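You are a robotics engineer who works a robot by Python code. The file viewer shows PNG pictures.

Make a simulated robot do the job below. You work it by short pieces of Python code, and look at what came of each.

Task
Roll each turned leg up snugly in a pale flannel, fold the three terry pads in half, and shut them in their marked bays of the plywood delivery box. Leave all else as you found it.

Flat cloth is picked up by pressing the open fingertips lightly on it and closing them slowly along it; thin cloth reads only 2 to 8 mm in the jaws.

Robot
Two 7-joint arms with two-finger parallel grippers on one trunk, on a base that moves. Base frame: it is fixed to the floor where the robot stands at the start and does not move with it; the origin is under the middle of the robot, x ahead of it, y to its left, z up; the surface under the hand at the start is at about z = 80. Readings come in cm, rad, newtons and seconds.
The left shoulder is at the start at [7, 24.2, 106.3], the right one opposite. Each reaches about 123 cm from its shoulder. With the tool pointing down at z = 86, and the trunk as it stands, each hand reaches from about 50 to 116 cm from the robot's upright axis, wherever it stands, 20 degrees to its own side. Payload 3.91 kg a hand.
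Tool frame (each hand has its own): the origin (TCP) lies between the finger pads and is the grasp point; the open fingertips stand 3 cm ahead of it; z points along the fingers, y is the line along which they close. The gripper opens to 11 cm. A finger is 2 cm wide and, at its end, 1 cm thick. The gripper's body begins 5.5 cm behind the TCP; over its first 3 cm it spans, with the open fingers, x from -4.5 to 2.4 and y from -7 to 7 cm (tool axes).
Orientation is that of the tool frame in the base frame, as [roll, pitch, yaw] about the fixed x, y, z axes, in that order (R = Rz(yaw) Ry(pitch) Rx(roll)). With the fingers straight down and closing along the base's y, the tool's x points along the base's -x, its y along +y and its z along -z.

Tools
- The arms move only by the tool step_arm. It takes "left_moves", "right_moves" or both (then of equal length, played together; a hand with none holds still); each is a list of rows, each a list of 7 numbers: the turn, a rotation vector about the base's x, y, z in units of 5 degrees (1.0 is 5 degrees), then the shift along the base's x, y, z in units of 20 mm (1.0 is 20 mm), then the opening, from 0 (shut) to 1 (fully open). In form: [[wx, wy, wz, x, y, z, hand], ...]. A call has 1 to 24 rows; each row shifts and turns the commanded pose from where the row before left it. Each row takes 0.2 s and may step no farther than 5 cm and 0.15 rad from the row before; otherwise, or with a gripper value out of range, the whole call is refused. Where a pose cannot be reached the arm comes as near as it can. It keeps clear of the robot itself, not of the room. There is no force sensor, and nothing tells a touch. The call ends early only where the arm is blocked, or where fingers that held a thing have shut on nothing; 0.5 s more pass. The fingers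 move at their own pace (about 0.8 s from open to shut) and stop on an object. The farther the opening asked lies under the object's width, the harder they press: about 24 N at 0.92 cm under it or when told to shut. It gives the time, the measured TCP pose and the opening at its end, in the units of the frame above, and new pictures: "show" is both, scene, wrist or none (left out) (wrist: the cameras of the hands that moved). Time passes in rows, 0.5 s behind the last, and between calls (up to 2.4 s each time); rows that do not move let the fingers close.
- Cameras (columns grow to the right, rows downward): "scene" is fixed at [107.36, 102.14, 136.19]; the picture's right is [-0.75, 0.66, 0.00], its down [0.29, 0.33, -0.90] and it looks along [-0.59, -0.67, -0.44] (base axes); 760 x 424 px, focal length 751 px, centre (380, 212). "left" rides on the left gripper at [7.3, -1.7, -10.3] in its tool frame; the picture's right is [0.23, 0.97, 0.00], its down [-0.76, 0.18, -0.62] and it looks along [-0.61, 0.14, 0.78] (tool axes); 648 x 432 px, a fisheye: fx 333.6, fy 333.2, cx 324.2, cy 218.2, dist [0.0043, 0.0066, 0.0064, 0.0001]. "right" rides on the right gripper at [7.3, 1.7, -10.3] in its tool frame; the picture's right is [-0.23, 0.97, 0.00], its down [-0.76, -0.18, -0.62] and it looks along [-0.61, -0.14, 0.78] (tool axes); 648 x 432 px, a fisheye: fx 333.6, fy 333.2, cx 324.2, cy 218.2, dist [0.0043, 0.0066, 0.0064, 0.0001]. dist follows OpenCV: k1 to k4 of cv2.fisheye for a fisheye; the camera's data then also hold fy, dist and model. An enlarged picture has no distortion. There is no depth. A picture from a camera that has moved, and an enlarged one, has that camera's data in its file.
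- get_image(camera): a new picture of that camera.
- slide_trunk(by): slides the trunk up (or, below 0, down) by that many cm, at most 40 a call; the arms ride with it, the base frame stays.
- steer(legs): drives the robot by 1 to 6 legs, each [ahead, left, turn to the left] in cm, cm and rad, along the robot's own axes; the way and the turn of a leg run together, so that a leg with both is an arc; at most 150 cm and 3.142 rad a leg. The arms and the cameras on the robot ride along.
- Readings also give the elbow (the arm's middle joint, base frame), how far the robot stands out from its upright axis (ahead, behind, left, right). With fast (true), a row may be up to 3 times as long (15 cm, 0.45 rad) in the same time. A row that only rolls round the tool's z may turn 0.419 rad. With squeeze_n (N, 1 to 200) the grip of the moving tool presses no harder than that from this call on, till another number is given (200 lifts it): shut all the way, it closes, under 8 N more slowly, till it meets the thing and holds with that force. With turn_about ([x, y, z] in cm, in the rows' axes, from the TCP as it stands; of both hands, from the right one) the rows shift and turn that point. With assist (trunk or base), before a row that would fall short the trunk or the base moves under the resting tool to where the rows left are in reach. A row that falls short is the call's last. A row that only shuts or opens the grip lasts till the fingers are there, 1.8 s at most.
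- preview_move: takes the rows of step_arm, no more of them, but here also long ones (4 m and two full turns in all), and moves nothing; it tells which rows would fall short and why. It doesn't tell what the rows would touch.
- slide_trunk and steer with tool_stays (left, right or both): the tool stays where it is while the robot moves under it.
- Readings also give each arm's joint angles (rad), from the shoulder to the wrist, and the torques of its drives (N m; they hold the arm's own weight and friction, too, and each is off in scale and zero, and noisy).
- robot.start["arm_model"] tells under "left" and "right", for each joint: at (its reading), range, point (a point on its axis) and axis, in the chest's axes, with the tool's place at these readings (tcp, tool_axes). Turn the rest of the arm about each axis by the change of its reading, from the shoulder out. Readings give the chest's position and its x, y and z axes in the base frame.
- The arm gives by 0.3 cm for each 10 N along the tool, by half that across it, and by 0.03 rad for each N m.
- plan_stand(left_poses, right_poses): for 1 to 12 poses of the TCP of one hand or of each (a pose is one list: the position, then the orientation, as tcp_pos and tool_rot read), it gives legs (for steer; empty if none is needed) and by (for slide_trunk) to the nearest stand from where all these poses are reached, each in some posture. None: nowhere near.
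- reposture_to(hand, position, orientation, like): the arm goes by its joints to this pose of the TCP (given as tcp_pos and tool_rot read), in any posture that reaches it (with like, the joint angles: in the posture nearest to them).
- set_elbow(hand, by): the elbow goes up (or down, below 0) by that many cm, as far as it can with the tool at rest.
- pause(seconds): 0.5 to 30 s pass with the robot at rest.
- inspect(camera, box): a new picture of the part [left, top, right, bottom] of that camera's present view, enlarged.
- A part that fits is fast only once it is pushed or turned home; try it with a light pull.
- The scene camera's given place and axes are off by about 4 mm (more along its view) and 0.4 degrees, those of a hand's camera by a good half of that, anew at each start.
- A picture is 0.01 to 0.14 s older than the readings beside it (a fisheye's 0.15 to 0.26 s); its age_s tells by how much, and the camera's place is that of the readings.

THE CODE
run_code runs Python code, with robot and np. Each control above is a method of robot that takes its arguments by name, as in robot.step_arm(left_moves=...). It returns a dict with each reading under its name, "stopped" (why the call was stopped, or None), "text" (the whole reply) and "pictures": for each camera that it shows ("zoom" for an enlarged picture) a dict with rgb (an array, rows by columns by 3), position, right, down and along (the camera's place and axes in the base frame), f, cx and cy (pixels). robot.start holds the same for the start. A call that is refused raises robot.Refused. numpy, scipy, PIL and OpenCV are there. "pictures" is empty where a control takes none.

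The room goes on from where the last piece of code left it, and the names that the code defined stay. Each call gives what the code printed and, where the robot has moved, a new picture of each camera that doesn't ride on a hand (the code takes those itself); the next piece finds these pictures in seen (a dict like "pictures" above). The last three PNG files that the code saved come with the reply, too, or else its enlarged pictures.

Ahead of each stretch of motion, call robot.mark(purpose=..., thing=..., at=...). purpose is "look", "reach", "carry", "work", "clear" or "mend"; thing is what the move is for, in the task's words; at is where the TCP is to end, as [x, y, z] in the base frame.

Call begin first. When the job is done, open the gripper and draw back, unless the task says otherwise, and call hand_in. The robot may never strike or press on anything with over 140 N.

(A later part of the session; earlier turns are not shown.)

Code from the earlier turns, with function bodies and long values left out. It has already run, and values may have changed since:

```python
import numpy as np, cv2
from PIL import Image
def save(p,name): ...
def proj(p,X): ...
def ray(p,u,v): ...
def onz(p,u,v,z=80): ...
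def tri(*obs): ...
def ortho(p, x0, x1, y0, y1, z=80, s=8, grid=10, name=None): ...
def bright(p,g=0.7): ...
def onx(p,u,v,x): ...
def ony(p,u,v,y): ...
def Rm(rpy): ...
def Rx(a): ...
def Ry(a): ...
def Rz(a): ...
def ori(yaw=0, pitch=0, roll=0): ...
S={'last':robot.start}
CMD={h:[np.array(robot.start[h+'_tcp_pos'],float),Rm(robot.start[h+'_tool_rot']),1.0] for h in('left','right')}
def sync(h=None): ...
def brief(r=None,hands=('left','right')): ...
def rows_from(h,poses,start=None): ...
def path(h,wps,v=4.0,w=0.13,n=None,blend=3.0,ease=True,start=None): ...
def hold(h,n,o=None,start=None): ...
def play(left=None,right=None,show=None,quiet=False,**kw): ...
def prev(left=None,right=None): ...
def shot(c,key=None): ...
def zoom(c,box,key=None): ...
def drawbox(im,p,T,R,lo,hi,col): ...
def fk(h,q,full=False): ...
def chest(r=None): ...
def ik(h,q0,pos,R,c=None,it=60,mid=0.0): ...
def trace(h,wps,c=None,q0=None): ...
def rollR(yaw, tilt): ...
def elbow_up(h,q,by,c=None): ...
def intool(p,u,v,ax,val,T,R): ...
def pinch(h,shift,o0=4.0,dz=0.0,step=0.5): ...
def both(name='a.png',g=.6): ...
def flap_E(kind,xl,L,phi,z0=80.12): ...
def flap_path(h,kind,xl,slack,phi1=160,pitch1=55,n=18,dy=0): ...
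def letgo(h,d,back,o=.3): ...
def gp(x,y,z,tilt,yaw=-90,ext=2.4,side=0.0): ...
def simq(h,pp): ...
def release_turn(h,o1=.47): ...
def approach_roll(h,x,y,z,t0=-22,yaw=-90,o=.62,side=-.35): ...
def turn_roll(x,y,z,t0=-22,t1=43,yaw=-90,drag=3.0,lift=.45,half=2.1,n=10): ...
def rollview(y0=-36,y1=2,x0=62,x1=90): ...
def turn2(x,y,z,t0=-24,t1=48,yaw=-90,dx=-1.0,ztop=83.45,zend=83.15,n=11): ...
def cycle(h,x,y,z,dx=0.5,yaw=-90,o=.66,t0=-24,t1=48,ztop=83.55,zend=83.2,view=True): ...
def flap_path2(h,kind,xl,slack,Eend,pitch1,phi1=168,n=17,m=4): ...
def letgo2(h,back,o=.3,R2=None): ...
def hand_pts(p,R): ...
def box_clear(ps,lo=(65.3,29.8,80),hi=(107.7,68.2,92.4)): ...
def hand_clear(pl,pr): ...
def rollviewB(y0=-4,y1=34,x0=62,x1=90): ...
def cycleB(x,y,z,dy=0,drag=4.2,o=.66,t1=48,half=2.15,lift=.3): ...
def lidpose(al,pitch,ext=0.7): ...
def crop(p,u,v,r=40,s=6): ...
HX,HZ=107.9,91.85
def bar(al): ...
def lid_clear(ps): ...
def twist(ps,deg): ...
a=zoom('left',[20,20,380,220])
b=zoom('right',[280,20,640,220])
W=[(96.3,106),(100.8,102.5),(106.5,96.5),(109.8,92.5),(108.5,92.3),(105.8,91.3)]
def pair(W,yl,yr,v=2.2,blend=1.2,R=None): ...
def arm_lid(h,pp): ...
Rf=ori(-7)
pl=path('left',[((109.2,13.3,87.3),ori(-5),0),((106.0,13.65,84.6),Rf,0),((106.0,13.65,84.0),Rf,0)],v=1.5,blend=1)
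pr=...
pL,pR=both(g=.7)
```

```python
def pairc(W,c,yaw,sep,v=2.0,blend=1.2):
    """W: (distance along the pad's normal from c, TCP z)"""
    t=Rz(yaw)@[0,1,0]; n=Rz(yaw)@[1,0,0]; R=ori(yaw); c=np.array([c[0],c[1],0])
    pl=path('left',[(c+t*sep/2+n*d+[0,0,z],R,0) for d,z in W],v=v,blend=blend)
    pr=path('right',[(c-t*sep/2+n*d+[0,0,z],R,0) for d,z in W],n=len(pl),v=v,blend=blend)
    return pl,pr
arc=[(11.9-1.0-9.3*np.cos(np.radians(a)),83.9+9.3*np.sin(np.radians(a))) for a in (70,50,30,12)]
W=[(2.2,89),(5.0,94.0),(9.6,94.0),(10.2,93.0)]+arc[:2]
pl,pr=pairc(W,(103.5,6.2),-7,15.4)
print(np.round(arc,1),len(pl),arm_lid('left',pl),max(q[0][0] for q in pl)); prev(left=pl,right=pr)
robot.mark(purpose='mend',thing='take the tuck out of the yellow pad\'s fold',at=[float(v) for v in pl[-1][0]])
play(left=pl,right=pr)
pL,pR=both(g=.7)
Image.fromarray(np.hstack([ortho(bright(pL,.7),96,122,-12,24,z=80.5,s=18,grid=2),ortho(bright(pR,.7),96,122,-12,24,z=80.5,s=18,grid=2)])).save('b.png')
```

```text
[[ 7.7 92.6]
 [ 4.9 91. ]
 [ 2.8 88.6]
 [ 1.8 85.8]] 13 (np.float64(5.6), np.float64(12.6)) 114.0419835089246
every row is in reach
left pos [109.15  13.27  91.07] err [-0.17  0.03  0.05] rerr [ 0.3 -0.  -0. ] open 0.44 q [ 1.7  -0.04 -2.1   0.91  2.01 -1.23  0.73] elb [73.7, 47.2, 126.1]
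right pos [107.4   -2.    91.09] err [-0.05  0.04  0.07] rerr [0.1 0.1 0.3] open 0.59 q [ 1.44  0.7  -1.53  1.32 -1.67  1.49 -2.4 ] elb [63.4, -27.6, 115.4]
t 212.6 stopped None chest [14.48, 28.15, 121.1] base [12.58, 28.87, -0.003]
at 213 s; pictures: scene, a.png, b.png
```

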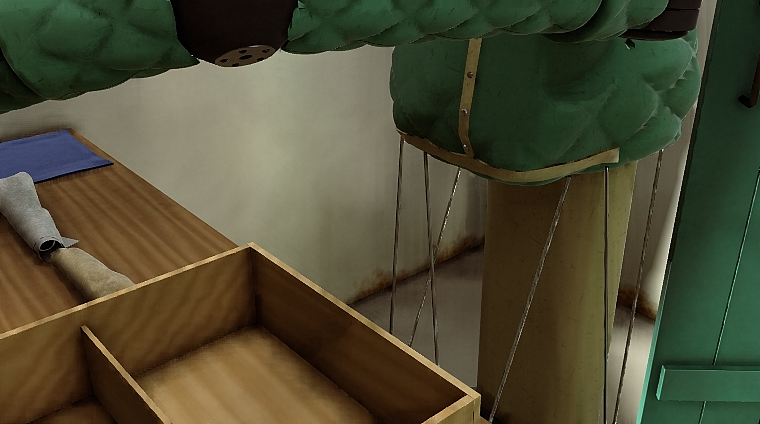

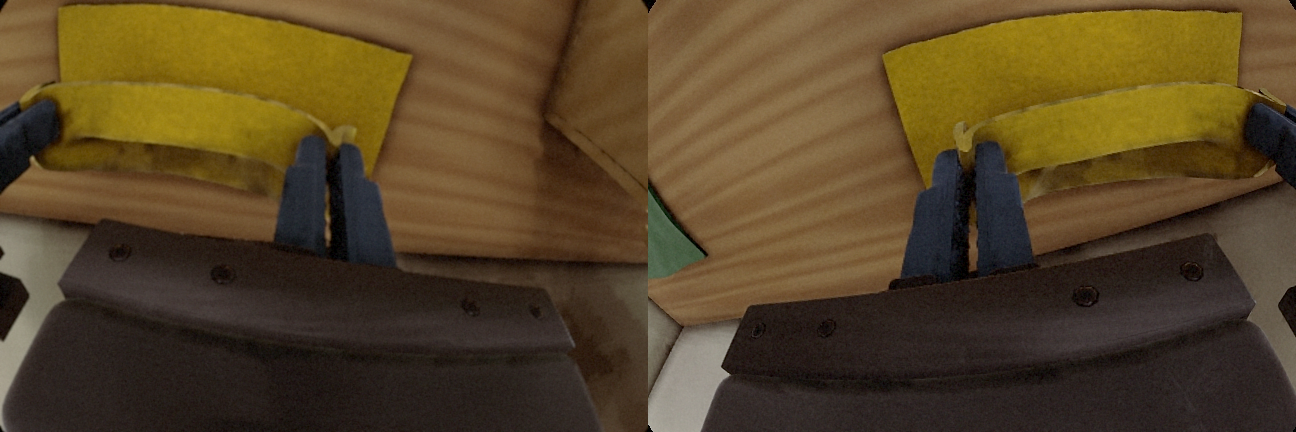

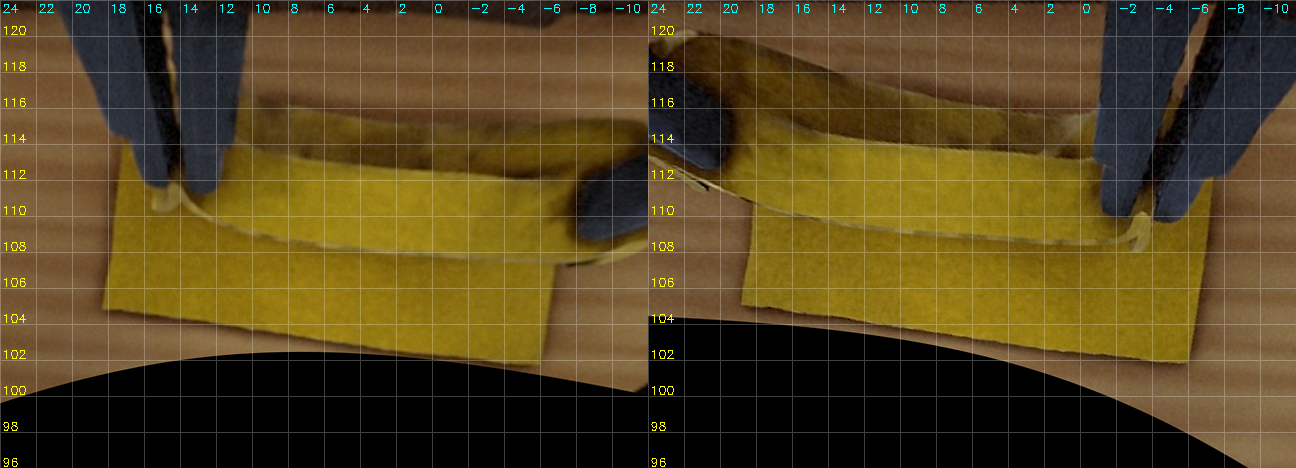

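```python
pl,pr=pairc([(2.7,88.5),(1.6,85.8),(1.5,84.0)],(103.4,6.15),-7,15.4,v=1.8,blend=.8)
robot.mark(purpose='work',thing='fold the yellow terry pad in half',at=[float(v) for v in pl[-1][0]])
play(left=pl,right=pr)
pL,pR=both(g=.7)
Image.fromarray(np.hstack([ortho(bright(pL,.7),96,122,-12,24,z=80.9,s=18,grid=2),ortho(bright(pR,.7),96,122,-12,24,z=80.9,s=18,grid=2)])).save('b.png')
```

```text
left pos [105.71  13.66  84.12] err [-0.12  0.05  0.12] rerr [ 0.3 -0.  -0. ] open 0.44 q [ 1.66 -0.02 -2.14  1.02  1.96 -1.14  0.81] elb [74.0, 48.6, 123.6]
right pos [103.9   -1.67  84.1 ] err [-0.05  0.01  0.1 ] rerr [0.1 0.1 0.3] open 0.59 q [ 1.36  0.73 -1.55  1.39 -1.71  1.42 -2.35] elb [61.7, -29.0, 112.2]
t 214.9 stopped None chest [14.41, 28.16, 121.02] base [12.58, 28.88, -0.003]
at 215 s; pictures: scene, a.png, b.png
```

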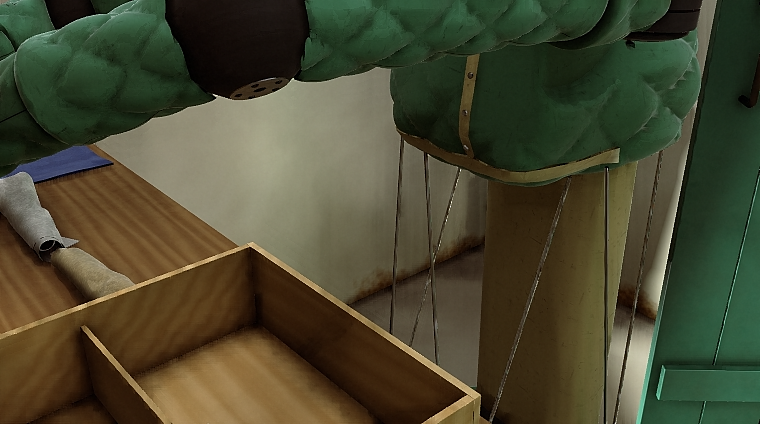

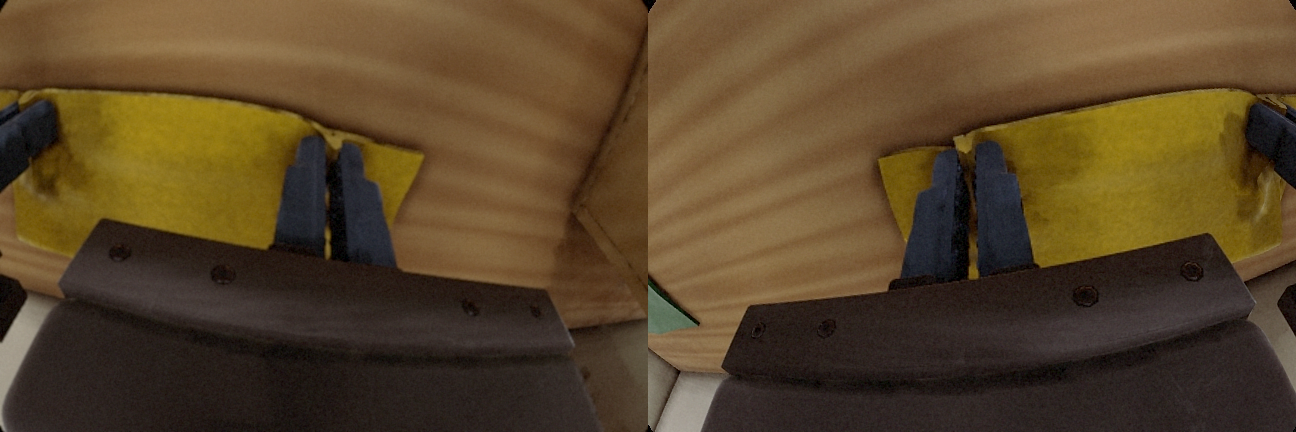

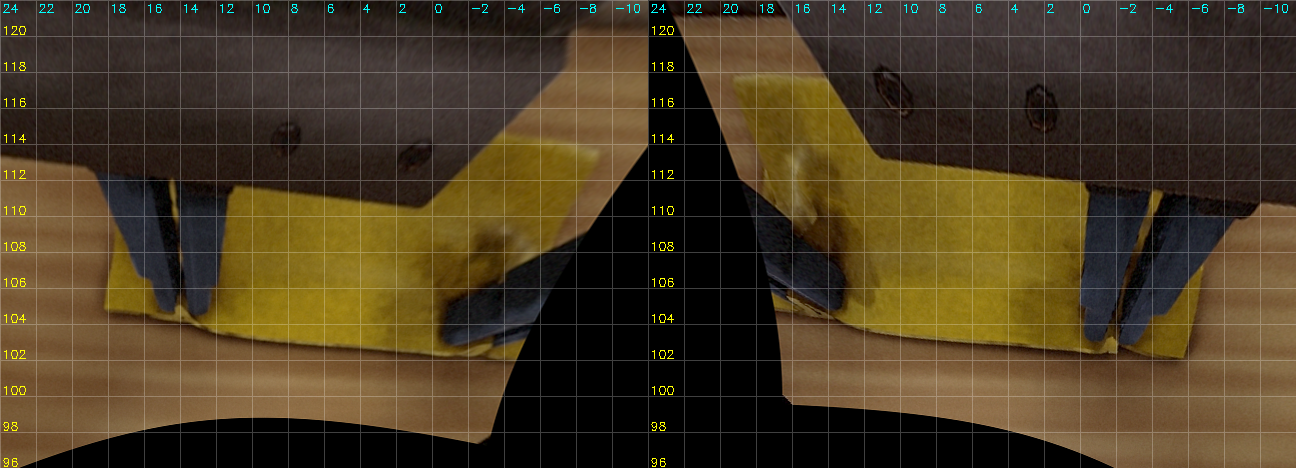

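```python
def unpinch(h,shift,o1=4.2,dz=-.15,up=7,upv=(0,0,0)):
    p,R,_=CMD[h]; sh=np.array(shift,float); out=[]
    for w in (1.6,2.5,3.4,o1,o1):
        out.append((p+sh*min(1,(w-.9)/(o1-.9))+[0,0,dz],R,w/11))
    q=out[-1][0]
    out+=path(h,[(q+[0,0,1.5],R,o1/11),(q+[0,0,up]+np.array(upv),R,o1/11)],start=out[-1],v=2.5,blend=1)
    return out
t=Rz(-7)@[0,1,0]
robot.mark(purpose='clear',thing='folded yellow terry pad',at=[105,15,93])
play(left=unpinch('left',t*1.6,up=9,upv=(-1,0,0)),right=unpinch('right',-t*1.6,up=9,upv=(-1,0,0)))
pL,pR=both(g=.7)
Image.fromarray(np.hstack([ortho(bright(pL,.7),96,122,-12,24,z=80.9,s=18,grid=2),ortho(bright(pR,.7),96,122,-12,24,z=80.9,s=18,grid=2)])).save('b.png')
```

```text
left pos [104.96  15.24  92.99] err [-0.06  0.04  0.14] rerr [ 0.2 -0.   0.1] open 4.18 q [ 1.76  0.04 -2.1   1.13  1.98 -1.2   0.84] elb [73.5, 52.0, 129.7]
right pos [102.77  -3.21  92.86] err [0.01 0.05 0.01] rerr [0.3 0.1 0.1] open 4.24 q [ 1.44  0.78 -1.53  1.47 -1.66  1.5  -2.34] elb [60.4, -31.4, 116.3]
t 217.4 stopped None chest [14.4, 28.16, 121.13] base [12.58, 28.88, -0.003]
at 217 s; pictures: scene, a.png, b.png
```

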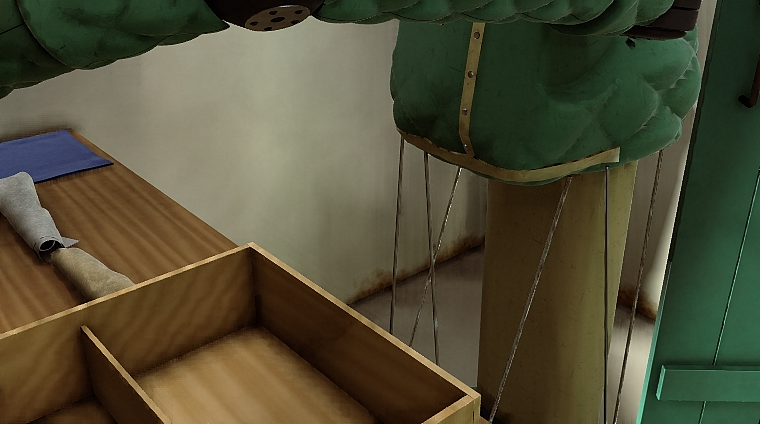

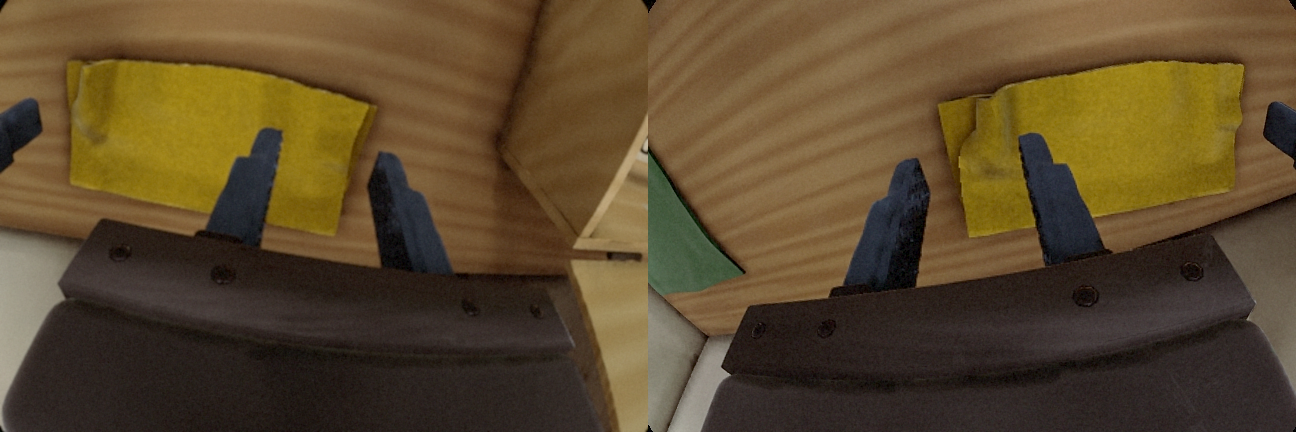

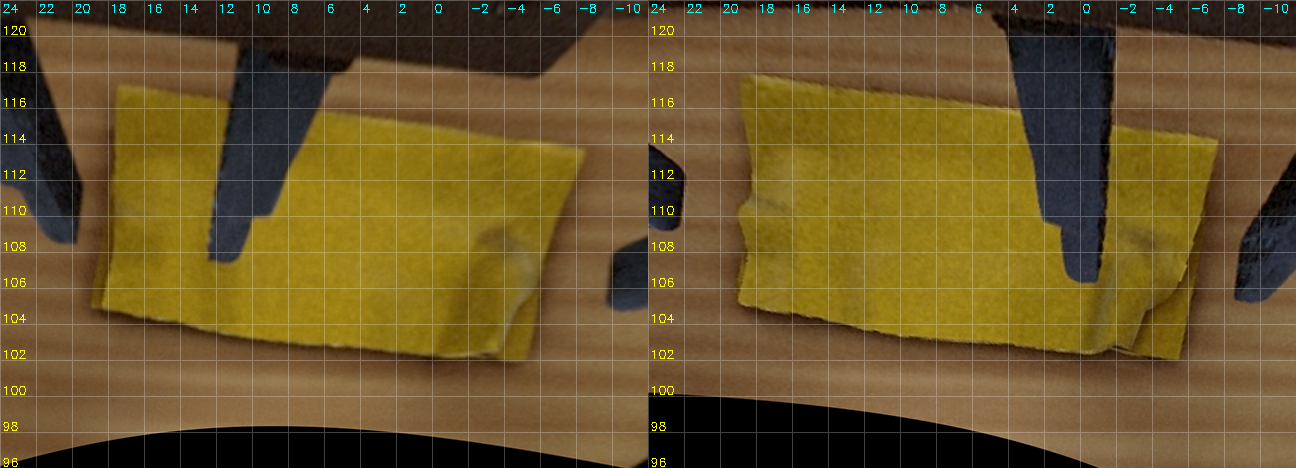

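```python
a=zoom('left',[50,40,170,160]); b=zoom('right',[280,70,400,190])
Image.fromarray(np.hstack([bright(a,.7)['rgb'],bright(b,.7)['rgb']])).save('a.png')
```

```text
at 217 s; pictures: a.png
```

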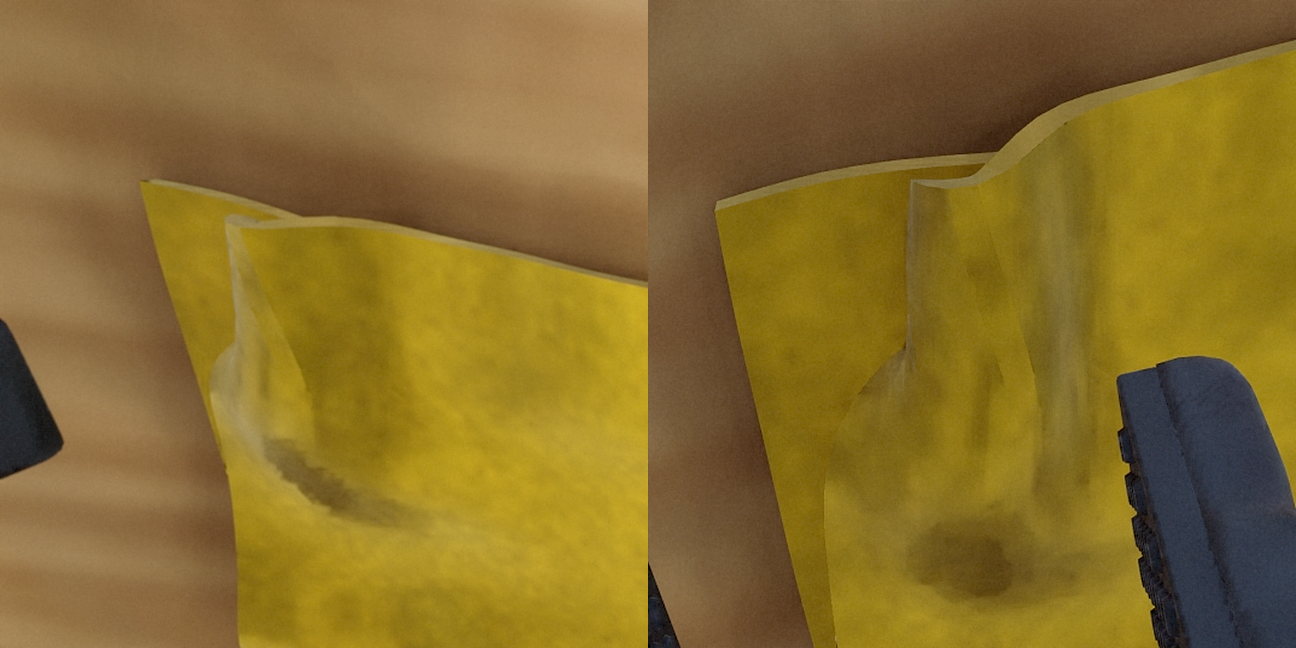

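```python
robot.mark(purpose='work',thing='smooth the yellow pad\'s corner',at=[103.6,-2,83.7])
c=np.array([103.9,1.0,83.72])
pr=path('right',[(c+[0,0,2.5],Rf,1.4/11),(c,Rf,1.4/11)],v=2.5,blend=1)
pr+=[pr[-1]]
for w in (2.2,3.2,4.2,5.2,6.2,7.2,7.2): pr.append((c-t*(w-1.4)/2,Rf,w/11))
pr+=path('right',[(pr[-1][0]+[0,-.5,2],Rf),((101,-6,92),Rf)],start=pr[-1],v=2.5,blend=1)
print(hand_clear([CMD['left']],pr))
pl=path('left',[((100,19,97),ori(-7),.4)],n=5)
print(hand_clear(pl,pr),box_clear(pl),lid_clear(pl))
play(left=pl,right=pr)
pL,pR=both(g=.7)
Image.fromarray(np.hstack([ortho(bright(pL,.7),96,122,-12,24,z=80.9,s=18,grid=2),ortho(bright(pR,.7),96,122,-12,24,z=80.9,s=18,grid=2)])).save('b.png')
```

```text
2.2
5.4 6.4 7.4
left pos [99.87 19.02 97.13] err [-0.13  0.02  0.13] rerr [ 0.2 -0.1  0.1] open 4.47 q [ 1.87  0.15 -2.12  1.36  1.98 -1.17  0.93] elb [72.1, 57.9, 135.2]
right pos [100.95  -5.96  92.03] err [-0.05  0.04  0.03] rerr [0.  0.3 0.2] open 7.2 q [ 1.43  0.84 -1.52  1.51 -1.67  1.5  -2.35] elb [58.4, -33.5, 115.9]
t 221.6 stopped None chest [14.34, 28.18, 121.14] base [12.58, 28.88, -0.003]
at 222 s; pictures: scene, a.png, b.png
```

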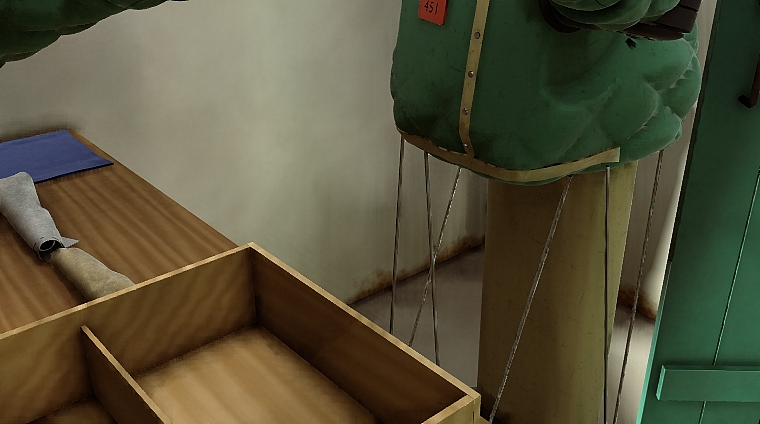

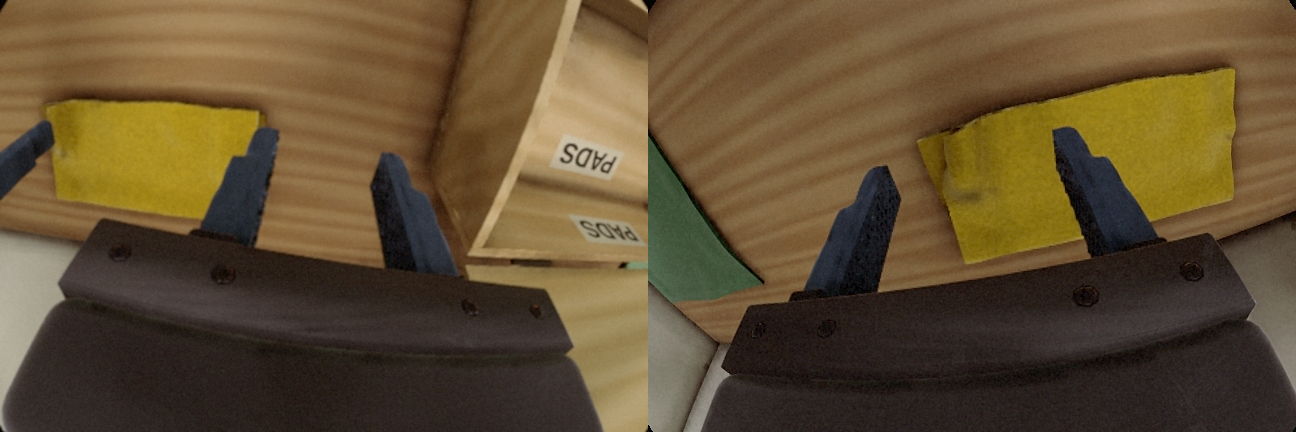

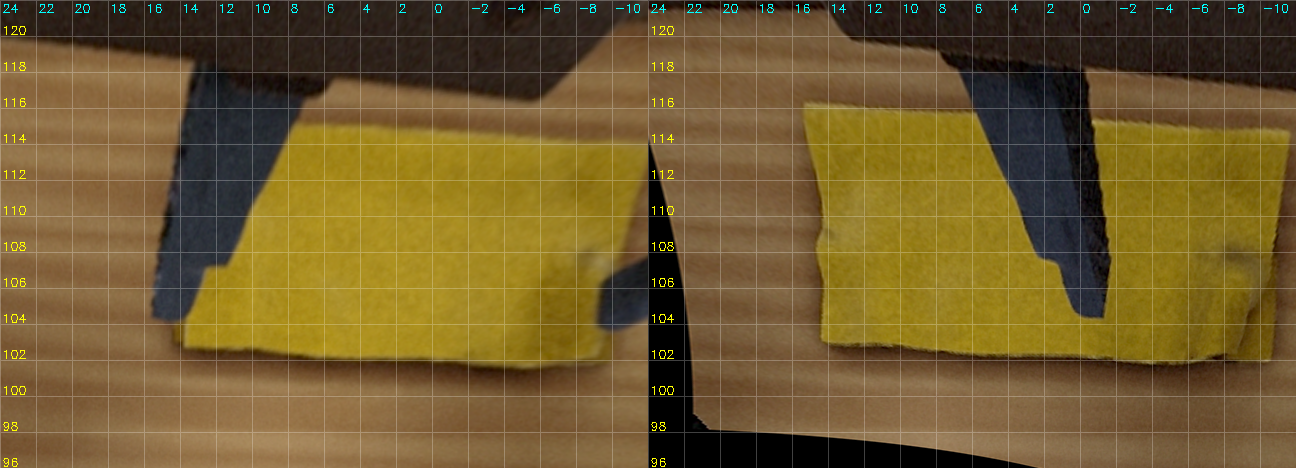

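```python
def sideR(tilt,pitch=0,yaw=-90): return Ry(-pitch)@Rx(-tilt)@ori(yaw)   # tilt>0: fingers point toward -y
print(sideR(20)[:,2])
trace('left',[((97,-10,95),sideR(20)),((97,-17,83.2),sideR(20)),((97,-17,98),sideR(20)),((87,8,96),sideR(10)),((98,8,84),sideR(10,-25))])
trace('right',[((98,-37,92),ori(-90)),((98,-37,83.3),ori(-90)),((97,-14,83.3),ori(-90)),((97,-32,83.3),ori(-90)),((87,-7,96),ori(-90)),((98,-7,84),sideR(0,-25)),((76,-42,83.3),ori(-90)),((102,-42,83.3),ori(-90))])
pr=path('right',[((98.3,-36,94),ori(-90),1.0)],v=4)
robot.mark(purpose='reach',thing='green terry pad',at=[98.3,-37,83.3])
prev(right=pr)
play(right=pr)
pR=shot('right','Rg'); save(bright(pR,.7),'a.png')
ortho(bright(pR,.7),54,120,-66,-28,z=80.4,s=14,grid=2,name='b.png')
```

```text
[ 0.         -0.34202014 -0.93969262]
left [ 97 -10  95] err 0.0 [ 1.61 -0.16 -1.81  1.01  1.9  -1.06 -0.48] elbow [ 73.  40. 122.]
left [ 97. -17.  83.] err 0.0 [ 1.43 -0.36 -1.84  0.67  1.86 -1.03 -0.61] elbow [ 69.  29. 113.]
left [ 97 -17  98] err 0.0 [ 1.61 -0.31 -1.78  0.79  1.92 -1.13 -0.53] elbow [ 71.  32. 122.]
left [87  8 96] err 0.0 [ 1.78  0.15 -1.95  1.59  1.82 -1.05 -0.22] elbow [ 74.  57. 131.]
left [98  8 84] err 0.0 [ 1.48 -0.02 -1.87  0.91  2.15 -1.41 -0.71] elbow [ 74.  47. 115.]
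right [ 98 -37  92] err 0.0 [ 1.4   1.09 -1.49  1.28 -1.64  1.48 -1.38] elbow [ 49. -43. 116.]
right [ 98. -37.  83.] err 0.0 [ 1.3   1.06 -1.51  1.23 -1.64  1.36 -1.4 ] elbow [ 49. -42. 113.]
right [ 97. -14.  83.] err 0.0 [ 1.31  0.94 -1.53  1.52 -1.72  1.39 -0.98] elbow [ 54. -38. 112.]
right [ 97. -32.  83.] err 0.0 [ 1.3   1.06 -1.52  1.34 -1.66  1.36 -1.29] elbow [ 49. -42. 113.]
right [87 -7 96] err 0.0 [ 1.42  1.04 -1.49  1.88 -1.67  1.55 -0.74] elbow [ 51. -41. 116.]
right [98 -7 84] err 0.0 [ 1.35  0.72 -1.57  1.26 -1.47  1.75 -1.02] elbow [ 62. -30. 111.]
right [ 76. -42.  83.] err 0.0 [ 1.24  1.47 -1.55  1.71 -1.66  1.26 -1.33] elbow [ 29. -50. 118.]
right [102. -42.  83.] err 0.0 [ 1.32  0.97 -1.51  0.99 -1.62  1.37 -1.55] elbow [ 53. -39. 113.]
every row is in reach
right pos [ 98.3  -35.93  94.06] err [0.   0.07 0.06] rerr [ 0.2 -0.2  0.2] open 10.88 q [ 1.43  1.1  -1.49  1.31 -1.62  1.5  -1.36] elb [47.5, -42.2, 117.5]
t 224.7 stopped None chest [14.29, 28.01, 121.03] base [12.58, 28.88, -0.003]
at 225 s; pictures: scene, a.png, b.png
```

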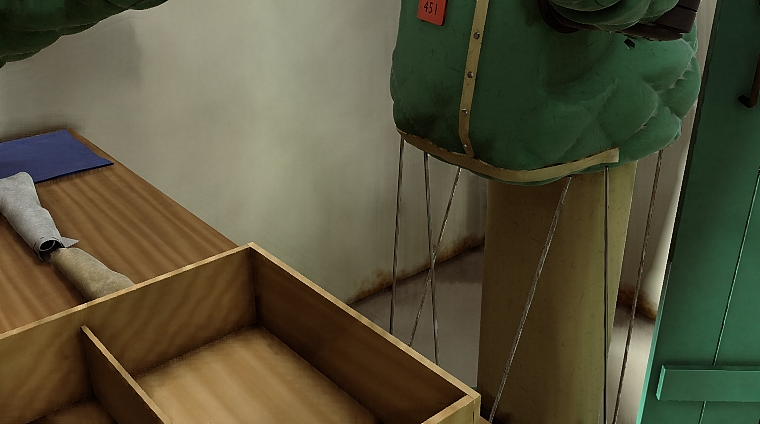

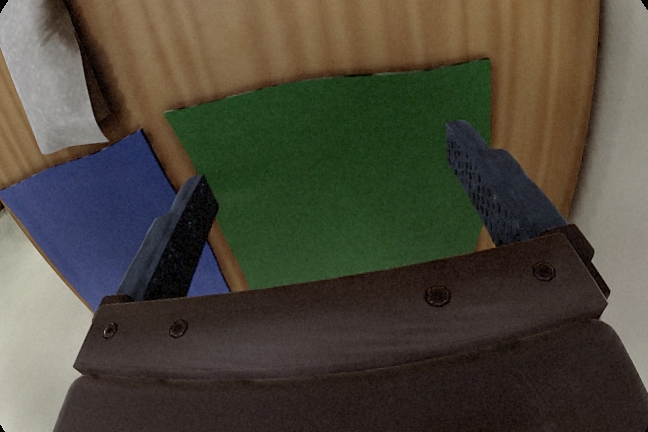

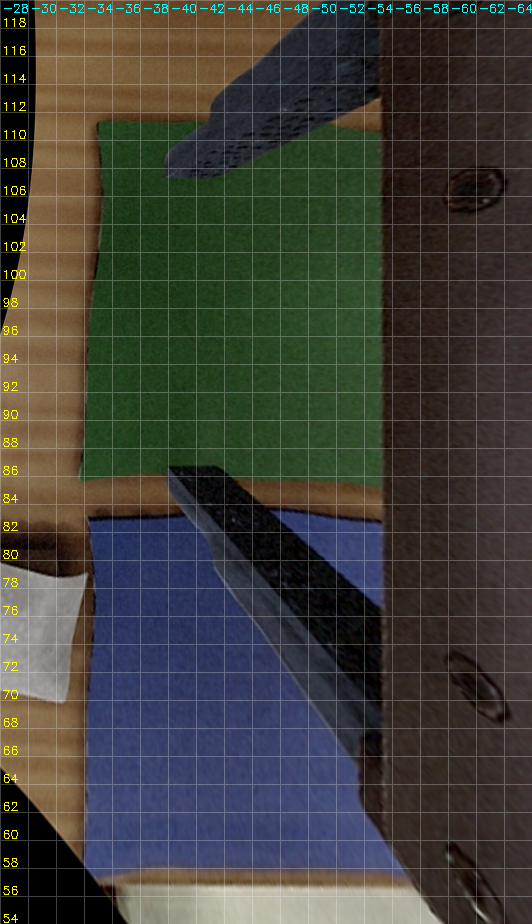

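```python
c=np.array([98.4,-37.5,83.3])
pr=path('right',[(c+[0,0,2],ori(-90)),(c,ori(-90))],v=2.5,blend=1); 
play(right=pr); print(S['last']['right_joint torques'])
robot.mark(purpose='carry',thing='slide the green terry pad within reach of both hands',at=[97.2,-15.5,83.3])
pr=path('right',[((97.2,-15.5,83.3),ori(-88))],v=2.4)
pr+=path('right',[((97.2,-15.5,85.5),ori(-88)),((97.2,-22,93),ori(-90),.45)],start=pr[-1],v=3,blend=1)
play(right=pr)
pL,pR=both(g=.7)
Image.fromarray(np.hstack([ortho(bright(pL,.7),78,120,-44,-6,z=80.4,s=16,grid=2),ortho(bright(pR,.7),78,120,-44,-6,z=80.4,s=16,grid=2)])).save('b.png')
```

```text
right pos [ 98.31 -37.51  83.5 ] err [-0.09 -0.01  0.2 ] rerr [ 0.2 -0.3  0.3] open 10.88 q [ 1.31  1.07 -1.5   1.23 -1.64  1.36 -1.41] elb [48.3, -41.3, 113.7]
t 226.3 stopped None chest [14.25, 28.04, 121.05] base [12.58, 28.88, -0.003]
[35.15, 9.21, 18.92, -3.19, -0.06, 0.49, 0.35]
right pos [ 97.13 -21.96  93.13] err [-0.07  0.04  0.13] rerr [ 0.4 -0.1  0.3] open 4.98 q [ 1.41  1.05 -1.49  1.52 -1.65  1.5  -1.11] elb [49.7, -40.8, 116.6]
t 230.0 stopped None chest [14.28, 28.08, 121.09] base [12.58, 28.88, -0.003]
at 230 s; pictures: scene, a.png, b.png
```

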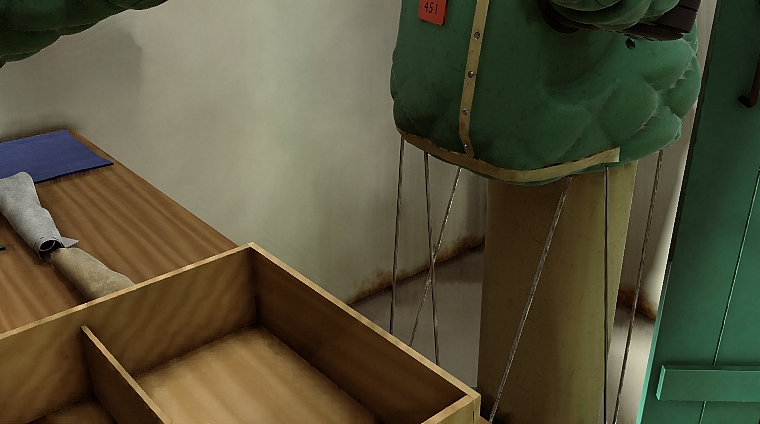

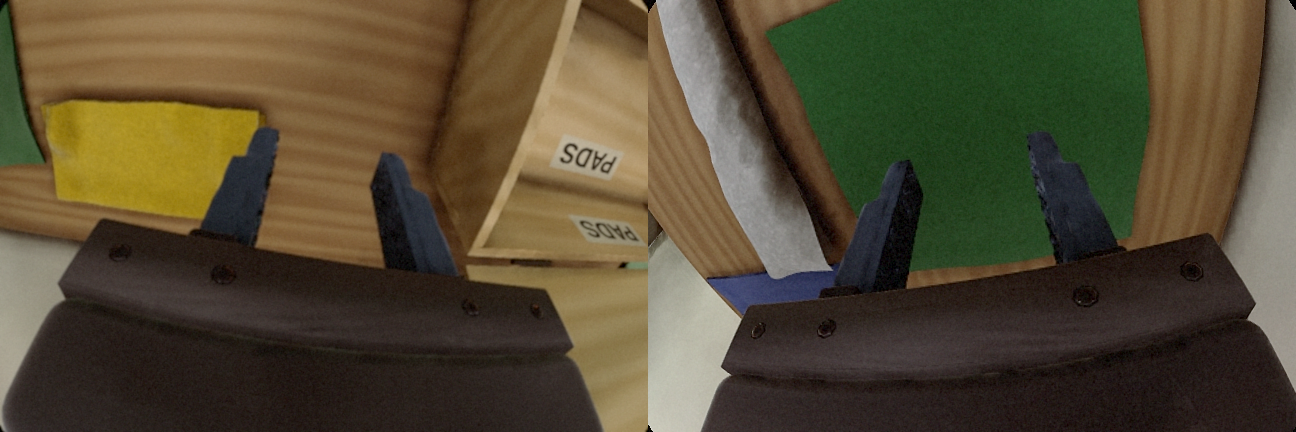

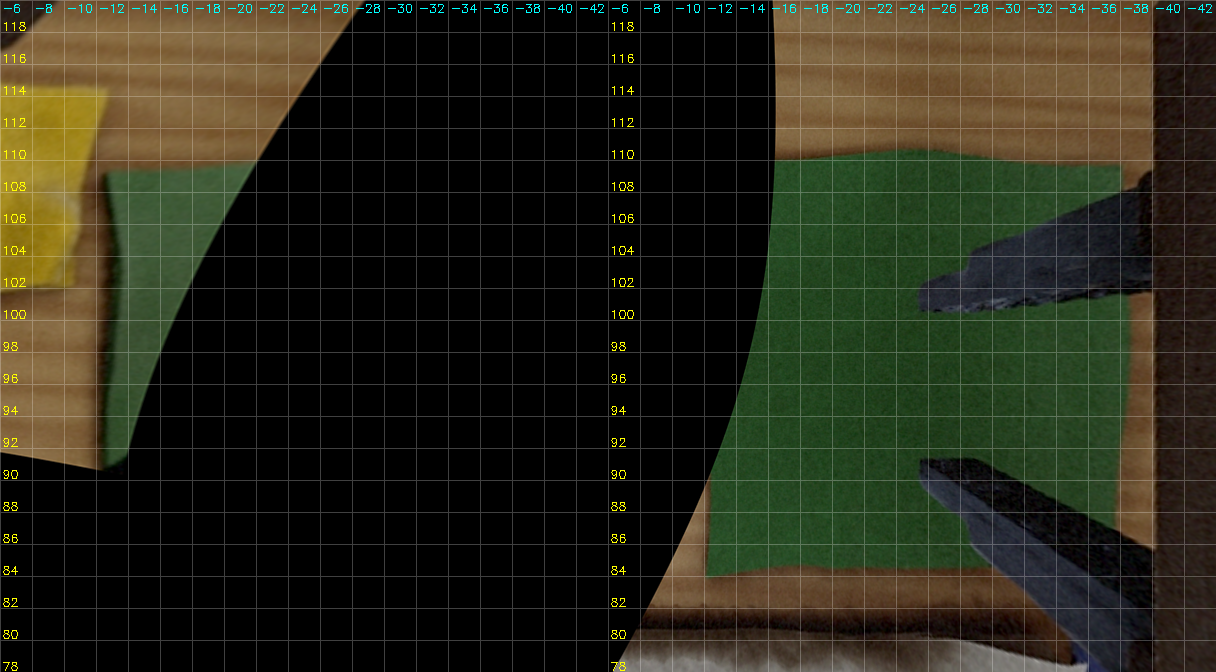

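```python
def tipat(c,R,e): return np.array(c,float)-R@np.array(e,float)
RLt=sideR(22); pLt=tipat((97.05,-16.6,80.22),RLt,(1,0,3)); print(np.round(pLt,2))
pl=path('left',[((97.5,-10,93),sideR(18),4.5/11),(pLt+[0,0,2.5],RLt,4.5/11),(pLt,RLt,4.5/11)],v=3.6,blend=1.5)
pl=pl[:-1]+[(pLt+[0,0,.3],RLt,4.5/11),pl[-1]]
pr=path('right',[((97.2,-33.2,86),ori(-90),4.5/11),((97.2,-33.2,83.3),ori(-90),4.5/11)],n=9,blend=1)
print(len(pl),hand_clear(pl,pr),box_clear(pl),arm_lid('left',pl)); prev(left=pl,right=pr+[pr[-1]]*(len(pl)-len(pr))); simq('left',pl)
```

```text
[ 97.05 -16.4   83.38]
17 5.5 7.7 (np.float64(9.7), np.float64(12.4))
every row is in reach
left q [ 1.43 -0.33 -1.83  0.72  1.87 -0.99 -0.61] elbow [ 70.  31. 113.] min [ 70.  31. 113.] max [ 74.  56. 134.] wrist [ 97.  -9. 101.] e 0.00
at 230 s; pictures: scene
```

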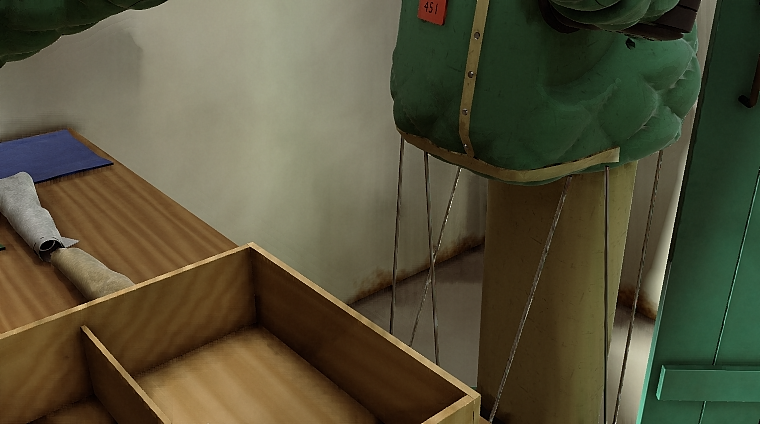

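```python
robot.mark(purpose='reach',thing='midline of the green terry pad',at=[float(v) for v in pLt])
play(left=pl,right=pr); print(S['last']['left_joint torques'],S['last']['right_joint torques'])
pL,pR=both(g=.7)
Image.fromarray(np.hstack([ortho(bright(pL,.7),80,114,-42,-8,z=80.4,s=18,grid=2),ortho(bright(pR,.7),80,114,-42,-8,z=80.4,s=18,grid=2)])).save('b.png')
```

```text
left pos [ 96.88 -16.43  83.52] err [-0.17 -0.03  0.14] rerr [-0.1 -0.2  0.1] open 4.47 q [ 1.45 -0.32 -1.85  0.76  1.87 -0.98 -0.58] elb [69.8, 32.5, 114.1]
right pos [ 97.12 -33.22  83.47] err [-0.08 -0.02  0.17] rerr [ 0.1 -0.3  0.2] open 4.37 q [ 1.32  1.08 -1.53  1.34 -1.65  1.35 -1.31] elb [47.8, -41.6, 114.2]
t 233.8 stopped None chest [14.21, 27.79, 121.11] base [12.58, 28.88, -0.003]
[66.44, -3.4, 17.14, -1.73, 0.21, 0.31, 0.0] [33.09, 8.49, 19.11, -3.94, 0.2, 0.53, 0.26]
at 234 s; pictures: scene, a.png, b.png
```

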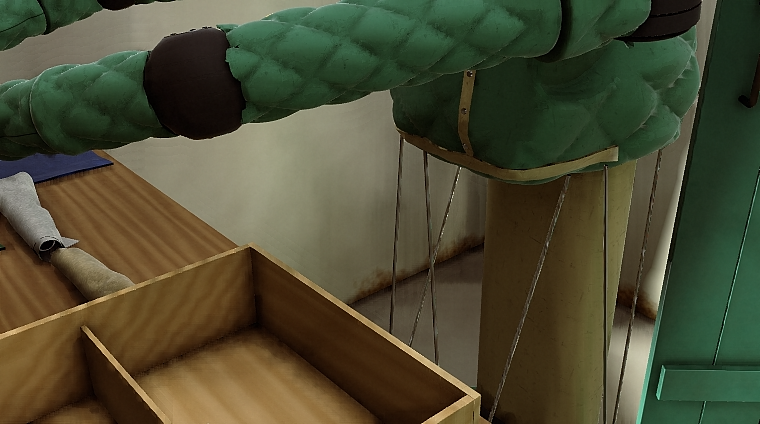

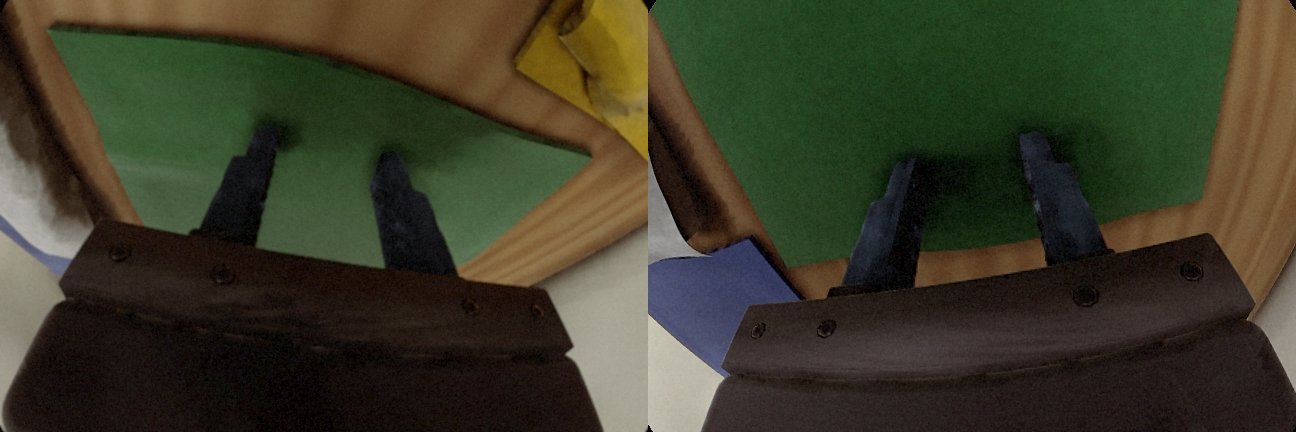

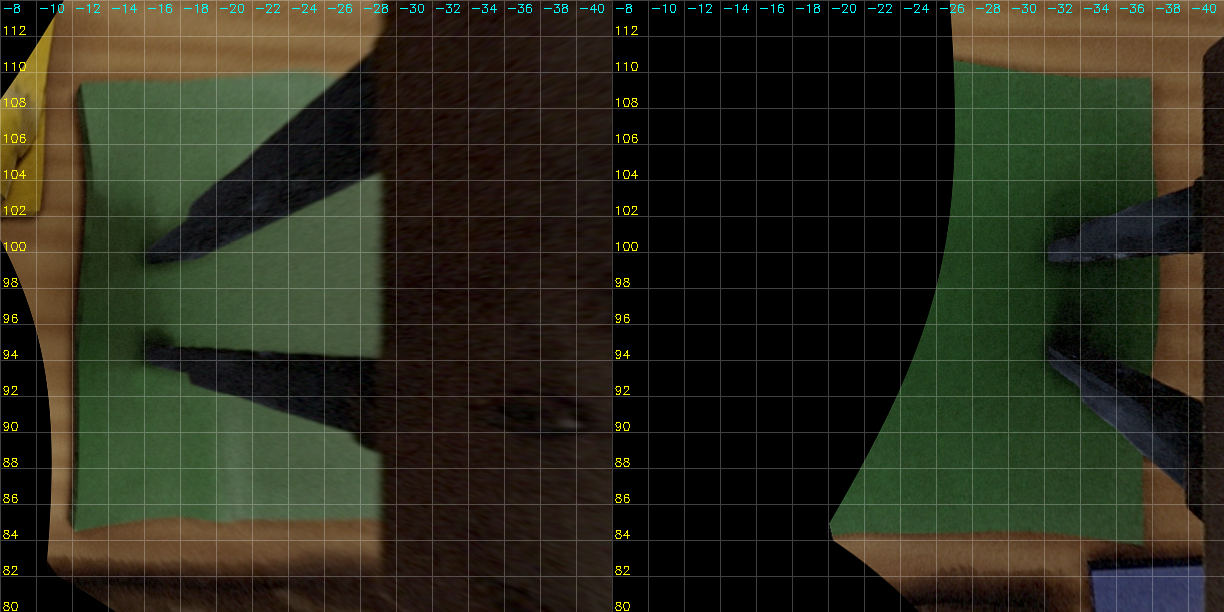

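```python
robot.mark(purpose='work',thing='pinch the green pad along its midline',at=[float(v) for v in pLt])
play(left=pinch('left',(0,0,0),o0=4.5,dz=-.08),right=pinch('right',(-.15,0,0),o0=4.5,dz=-.03))
pL,pR=both(g=.7)
Image.fromarray(np.hstack([ortho(bright(pL,.7),80,114,-42,-8,z=80.4,s=18,grid=2),ortho(bright(pR,.7),80,114,-42,-8,z=80.4,s=18,grid=2)])).save('b.png')
```

```text
left pos [ 96.88 -16.44  83.47] err [-0.17 -0.04  0.17] rerr [-0.1  0.1 -0. ] open 0.65 q [ 1.44 -0.32 -1.84  0.75  1.87 -0.99 -0.58] elb [69.7, 32.4, 113.9]
right pos [ 97.03 -33.17  83.45] err [-0.02  0.03  0.18] rerr [ 0.5 -0.1  0.2] open 0.63 q [ 1.32  1.08 -1.53  1.34 -1.65  1.35 -1.31] elb [47.8, -41.6, 114.1]
t 251.0 stopped None chest [14.19, 27.8, 121.11] base [12.58, 28.88, -0.003]
at 251 s; pictures: scene, a.png, b.png
```

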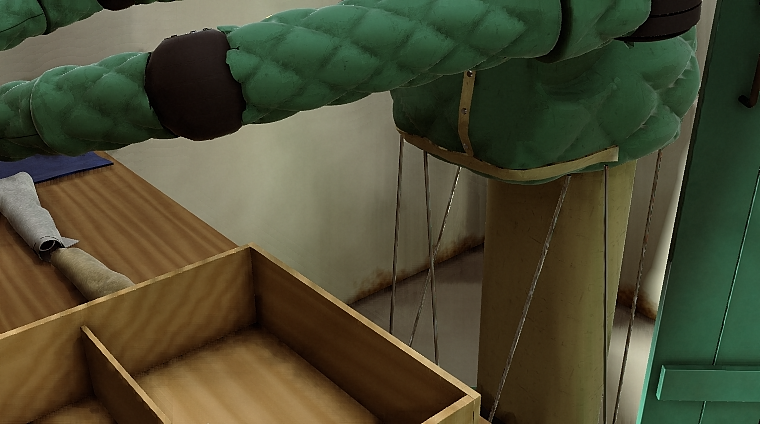

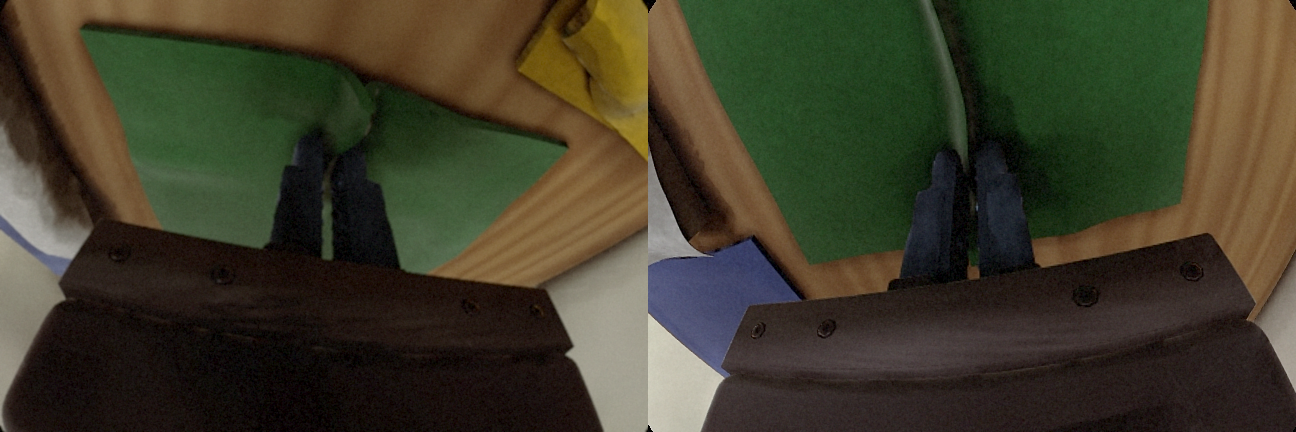

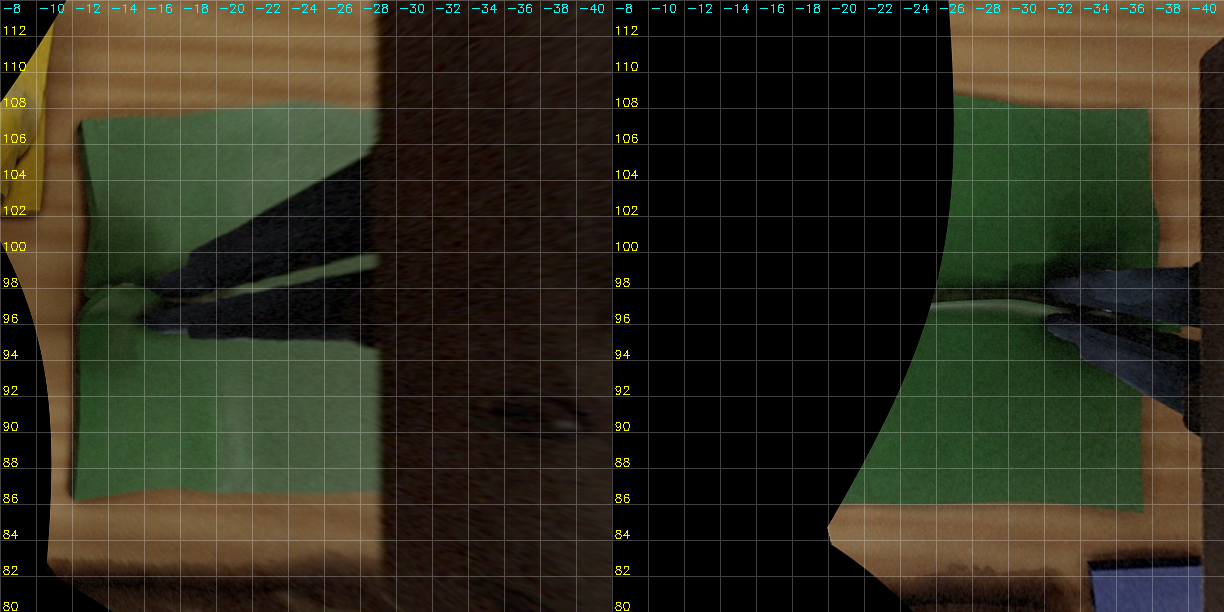

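```python
def rigid(W,v=3.0,blend=2.0,ref=None,w=.12):
    """move both hands together. W: (dx,dy,dz,pitch) offsets of the pinch line from ref; pitch about the line through the fingertips"""
    out={}
    for h in('left','right'):
        p,R,o=ref[h]; tip=p+3*R[:,2]
        wps=[]
        for d in W:
            Q=Ry(-d[3])@R; wps.append((tip+np.array(d[:3],float)-3*Q[:,2],Q,0.0))
        out[h]=path(h,wps,v=v,w=w,blend=blend,n=len(out['left']) if out else None)
    return out['left'],out['right']
REF={h:[CMD[h][0].copy(),CMD[h][1].copy(),0] for h in CMD}
pl,pr=rigid([(0,1,14,0),(-9,29,15,0)],ref=REF,v=3.5,blend=3)
print(len(pl),box_clear(pl),arm_lid('left',pl)); prev(left=pl,right=pr)
robot.mark(purpose='work',thing='fold the green terry pad in half',at=[float(v) for v in pl[-1][0]])
play(left=pl,right=pr)
pL,pR=both(g=.7)
z=zoom('scene',[0,100,200,340]); save(bright(z,.6),'b.png')
```

```text
14 12.3 (np.float64(18.3), np.float64(13.7))
every row is in reach
left pos [87.93 12.63 98.31] err [-0.12  0.03  0.01] rerr [-0.1 -0.1  0. ] open 0.59 q [ 1.75  0.32 -1.87  1.7   1.81 -0.93 -0.28] elb [71.9, 66.3, 129.3]
right pos [87.99 -4.16 98.44] err [-0.06  0.04  0.17] rerr [ 0.3 -0.1  0.2] open 0.61 q [ 1.46  1.01 -1.48  1.88 -1.64  1.57 -0.71] elb [51.6, -39.6, 118.0]
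t 254.8 stopped None chest [14.22, 28.23, 121.09] base [12.58, 28.88, -0.003]
at 256 s; pictures: scene, a.png, b.png
```

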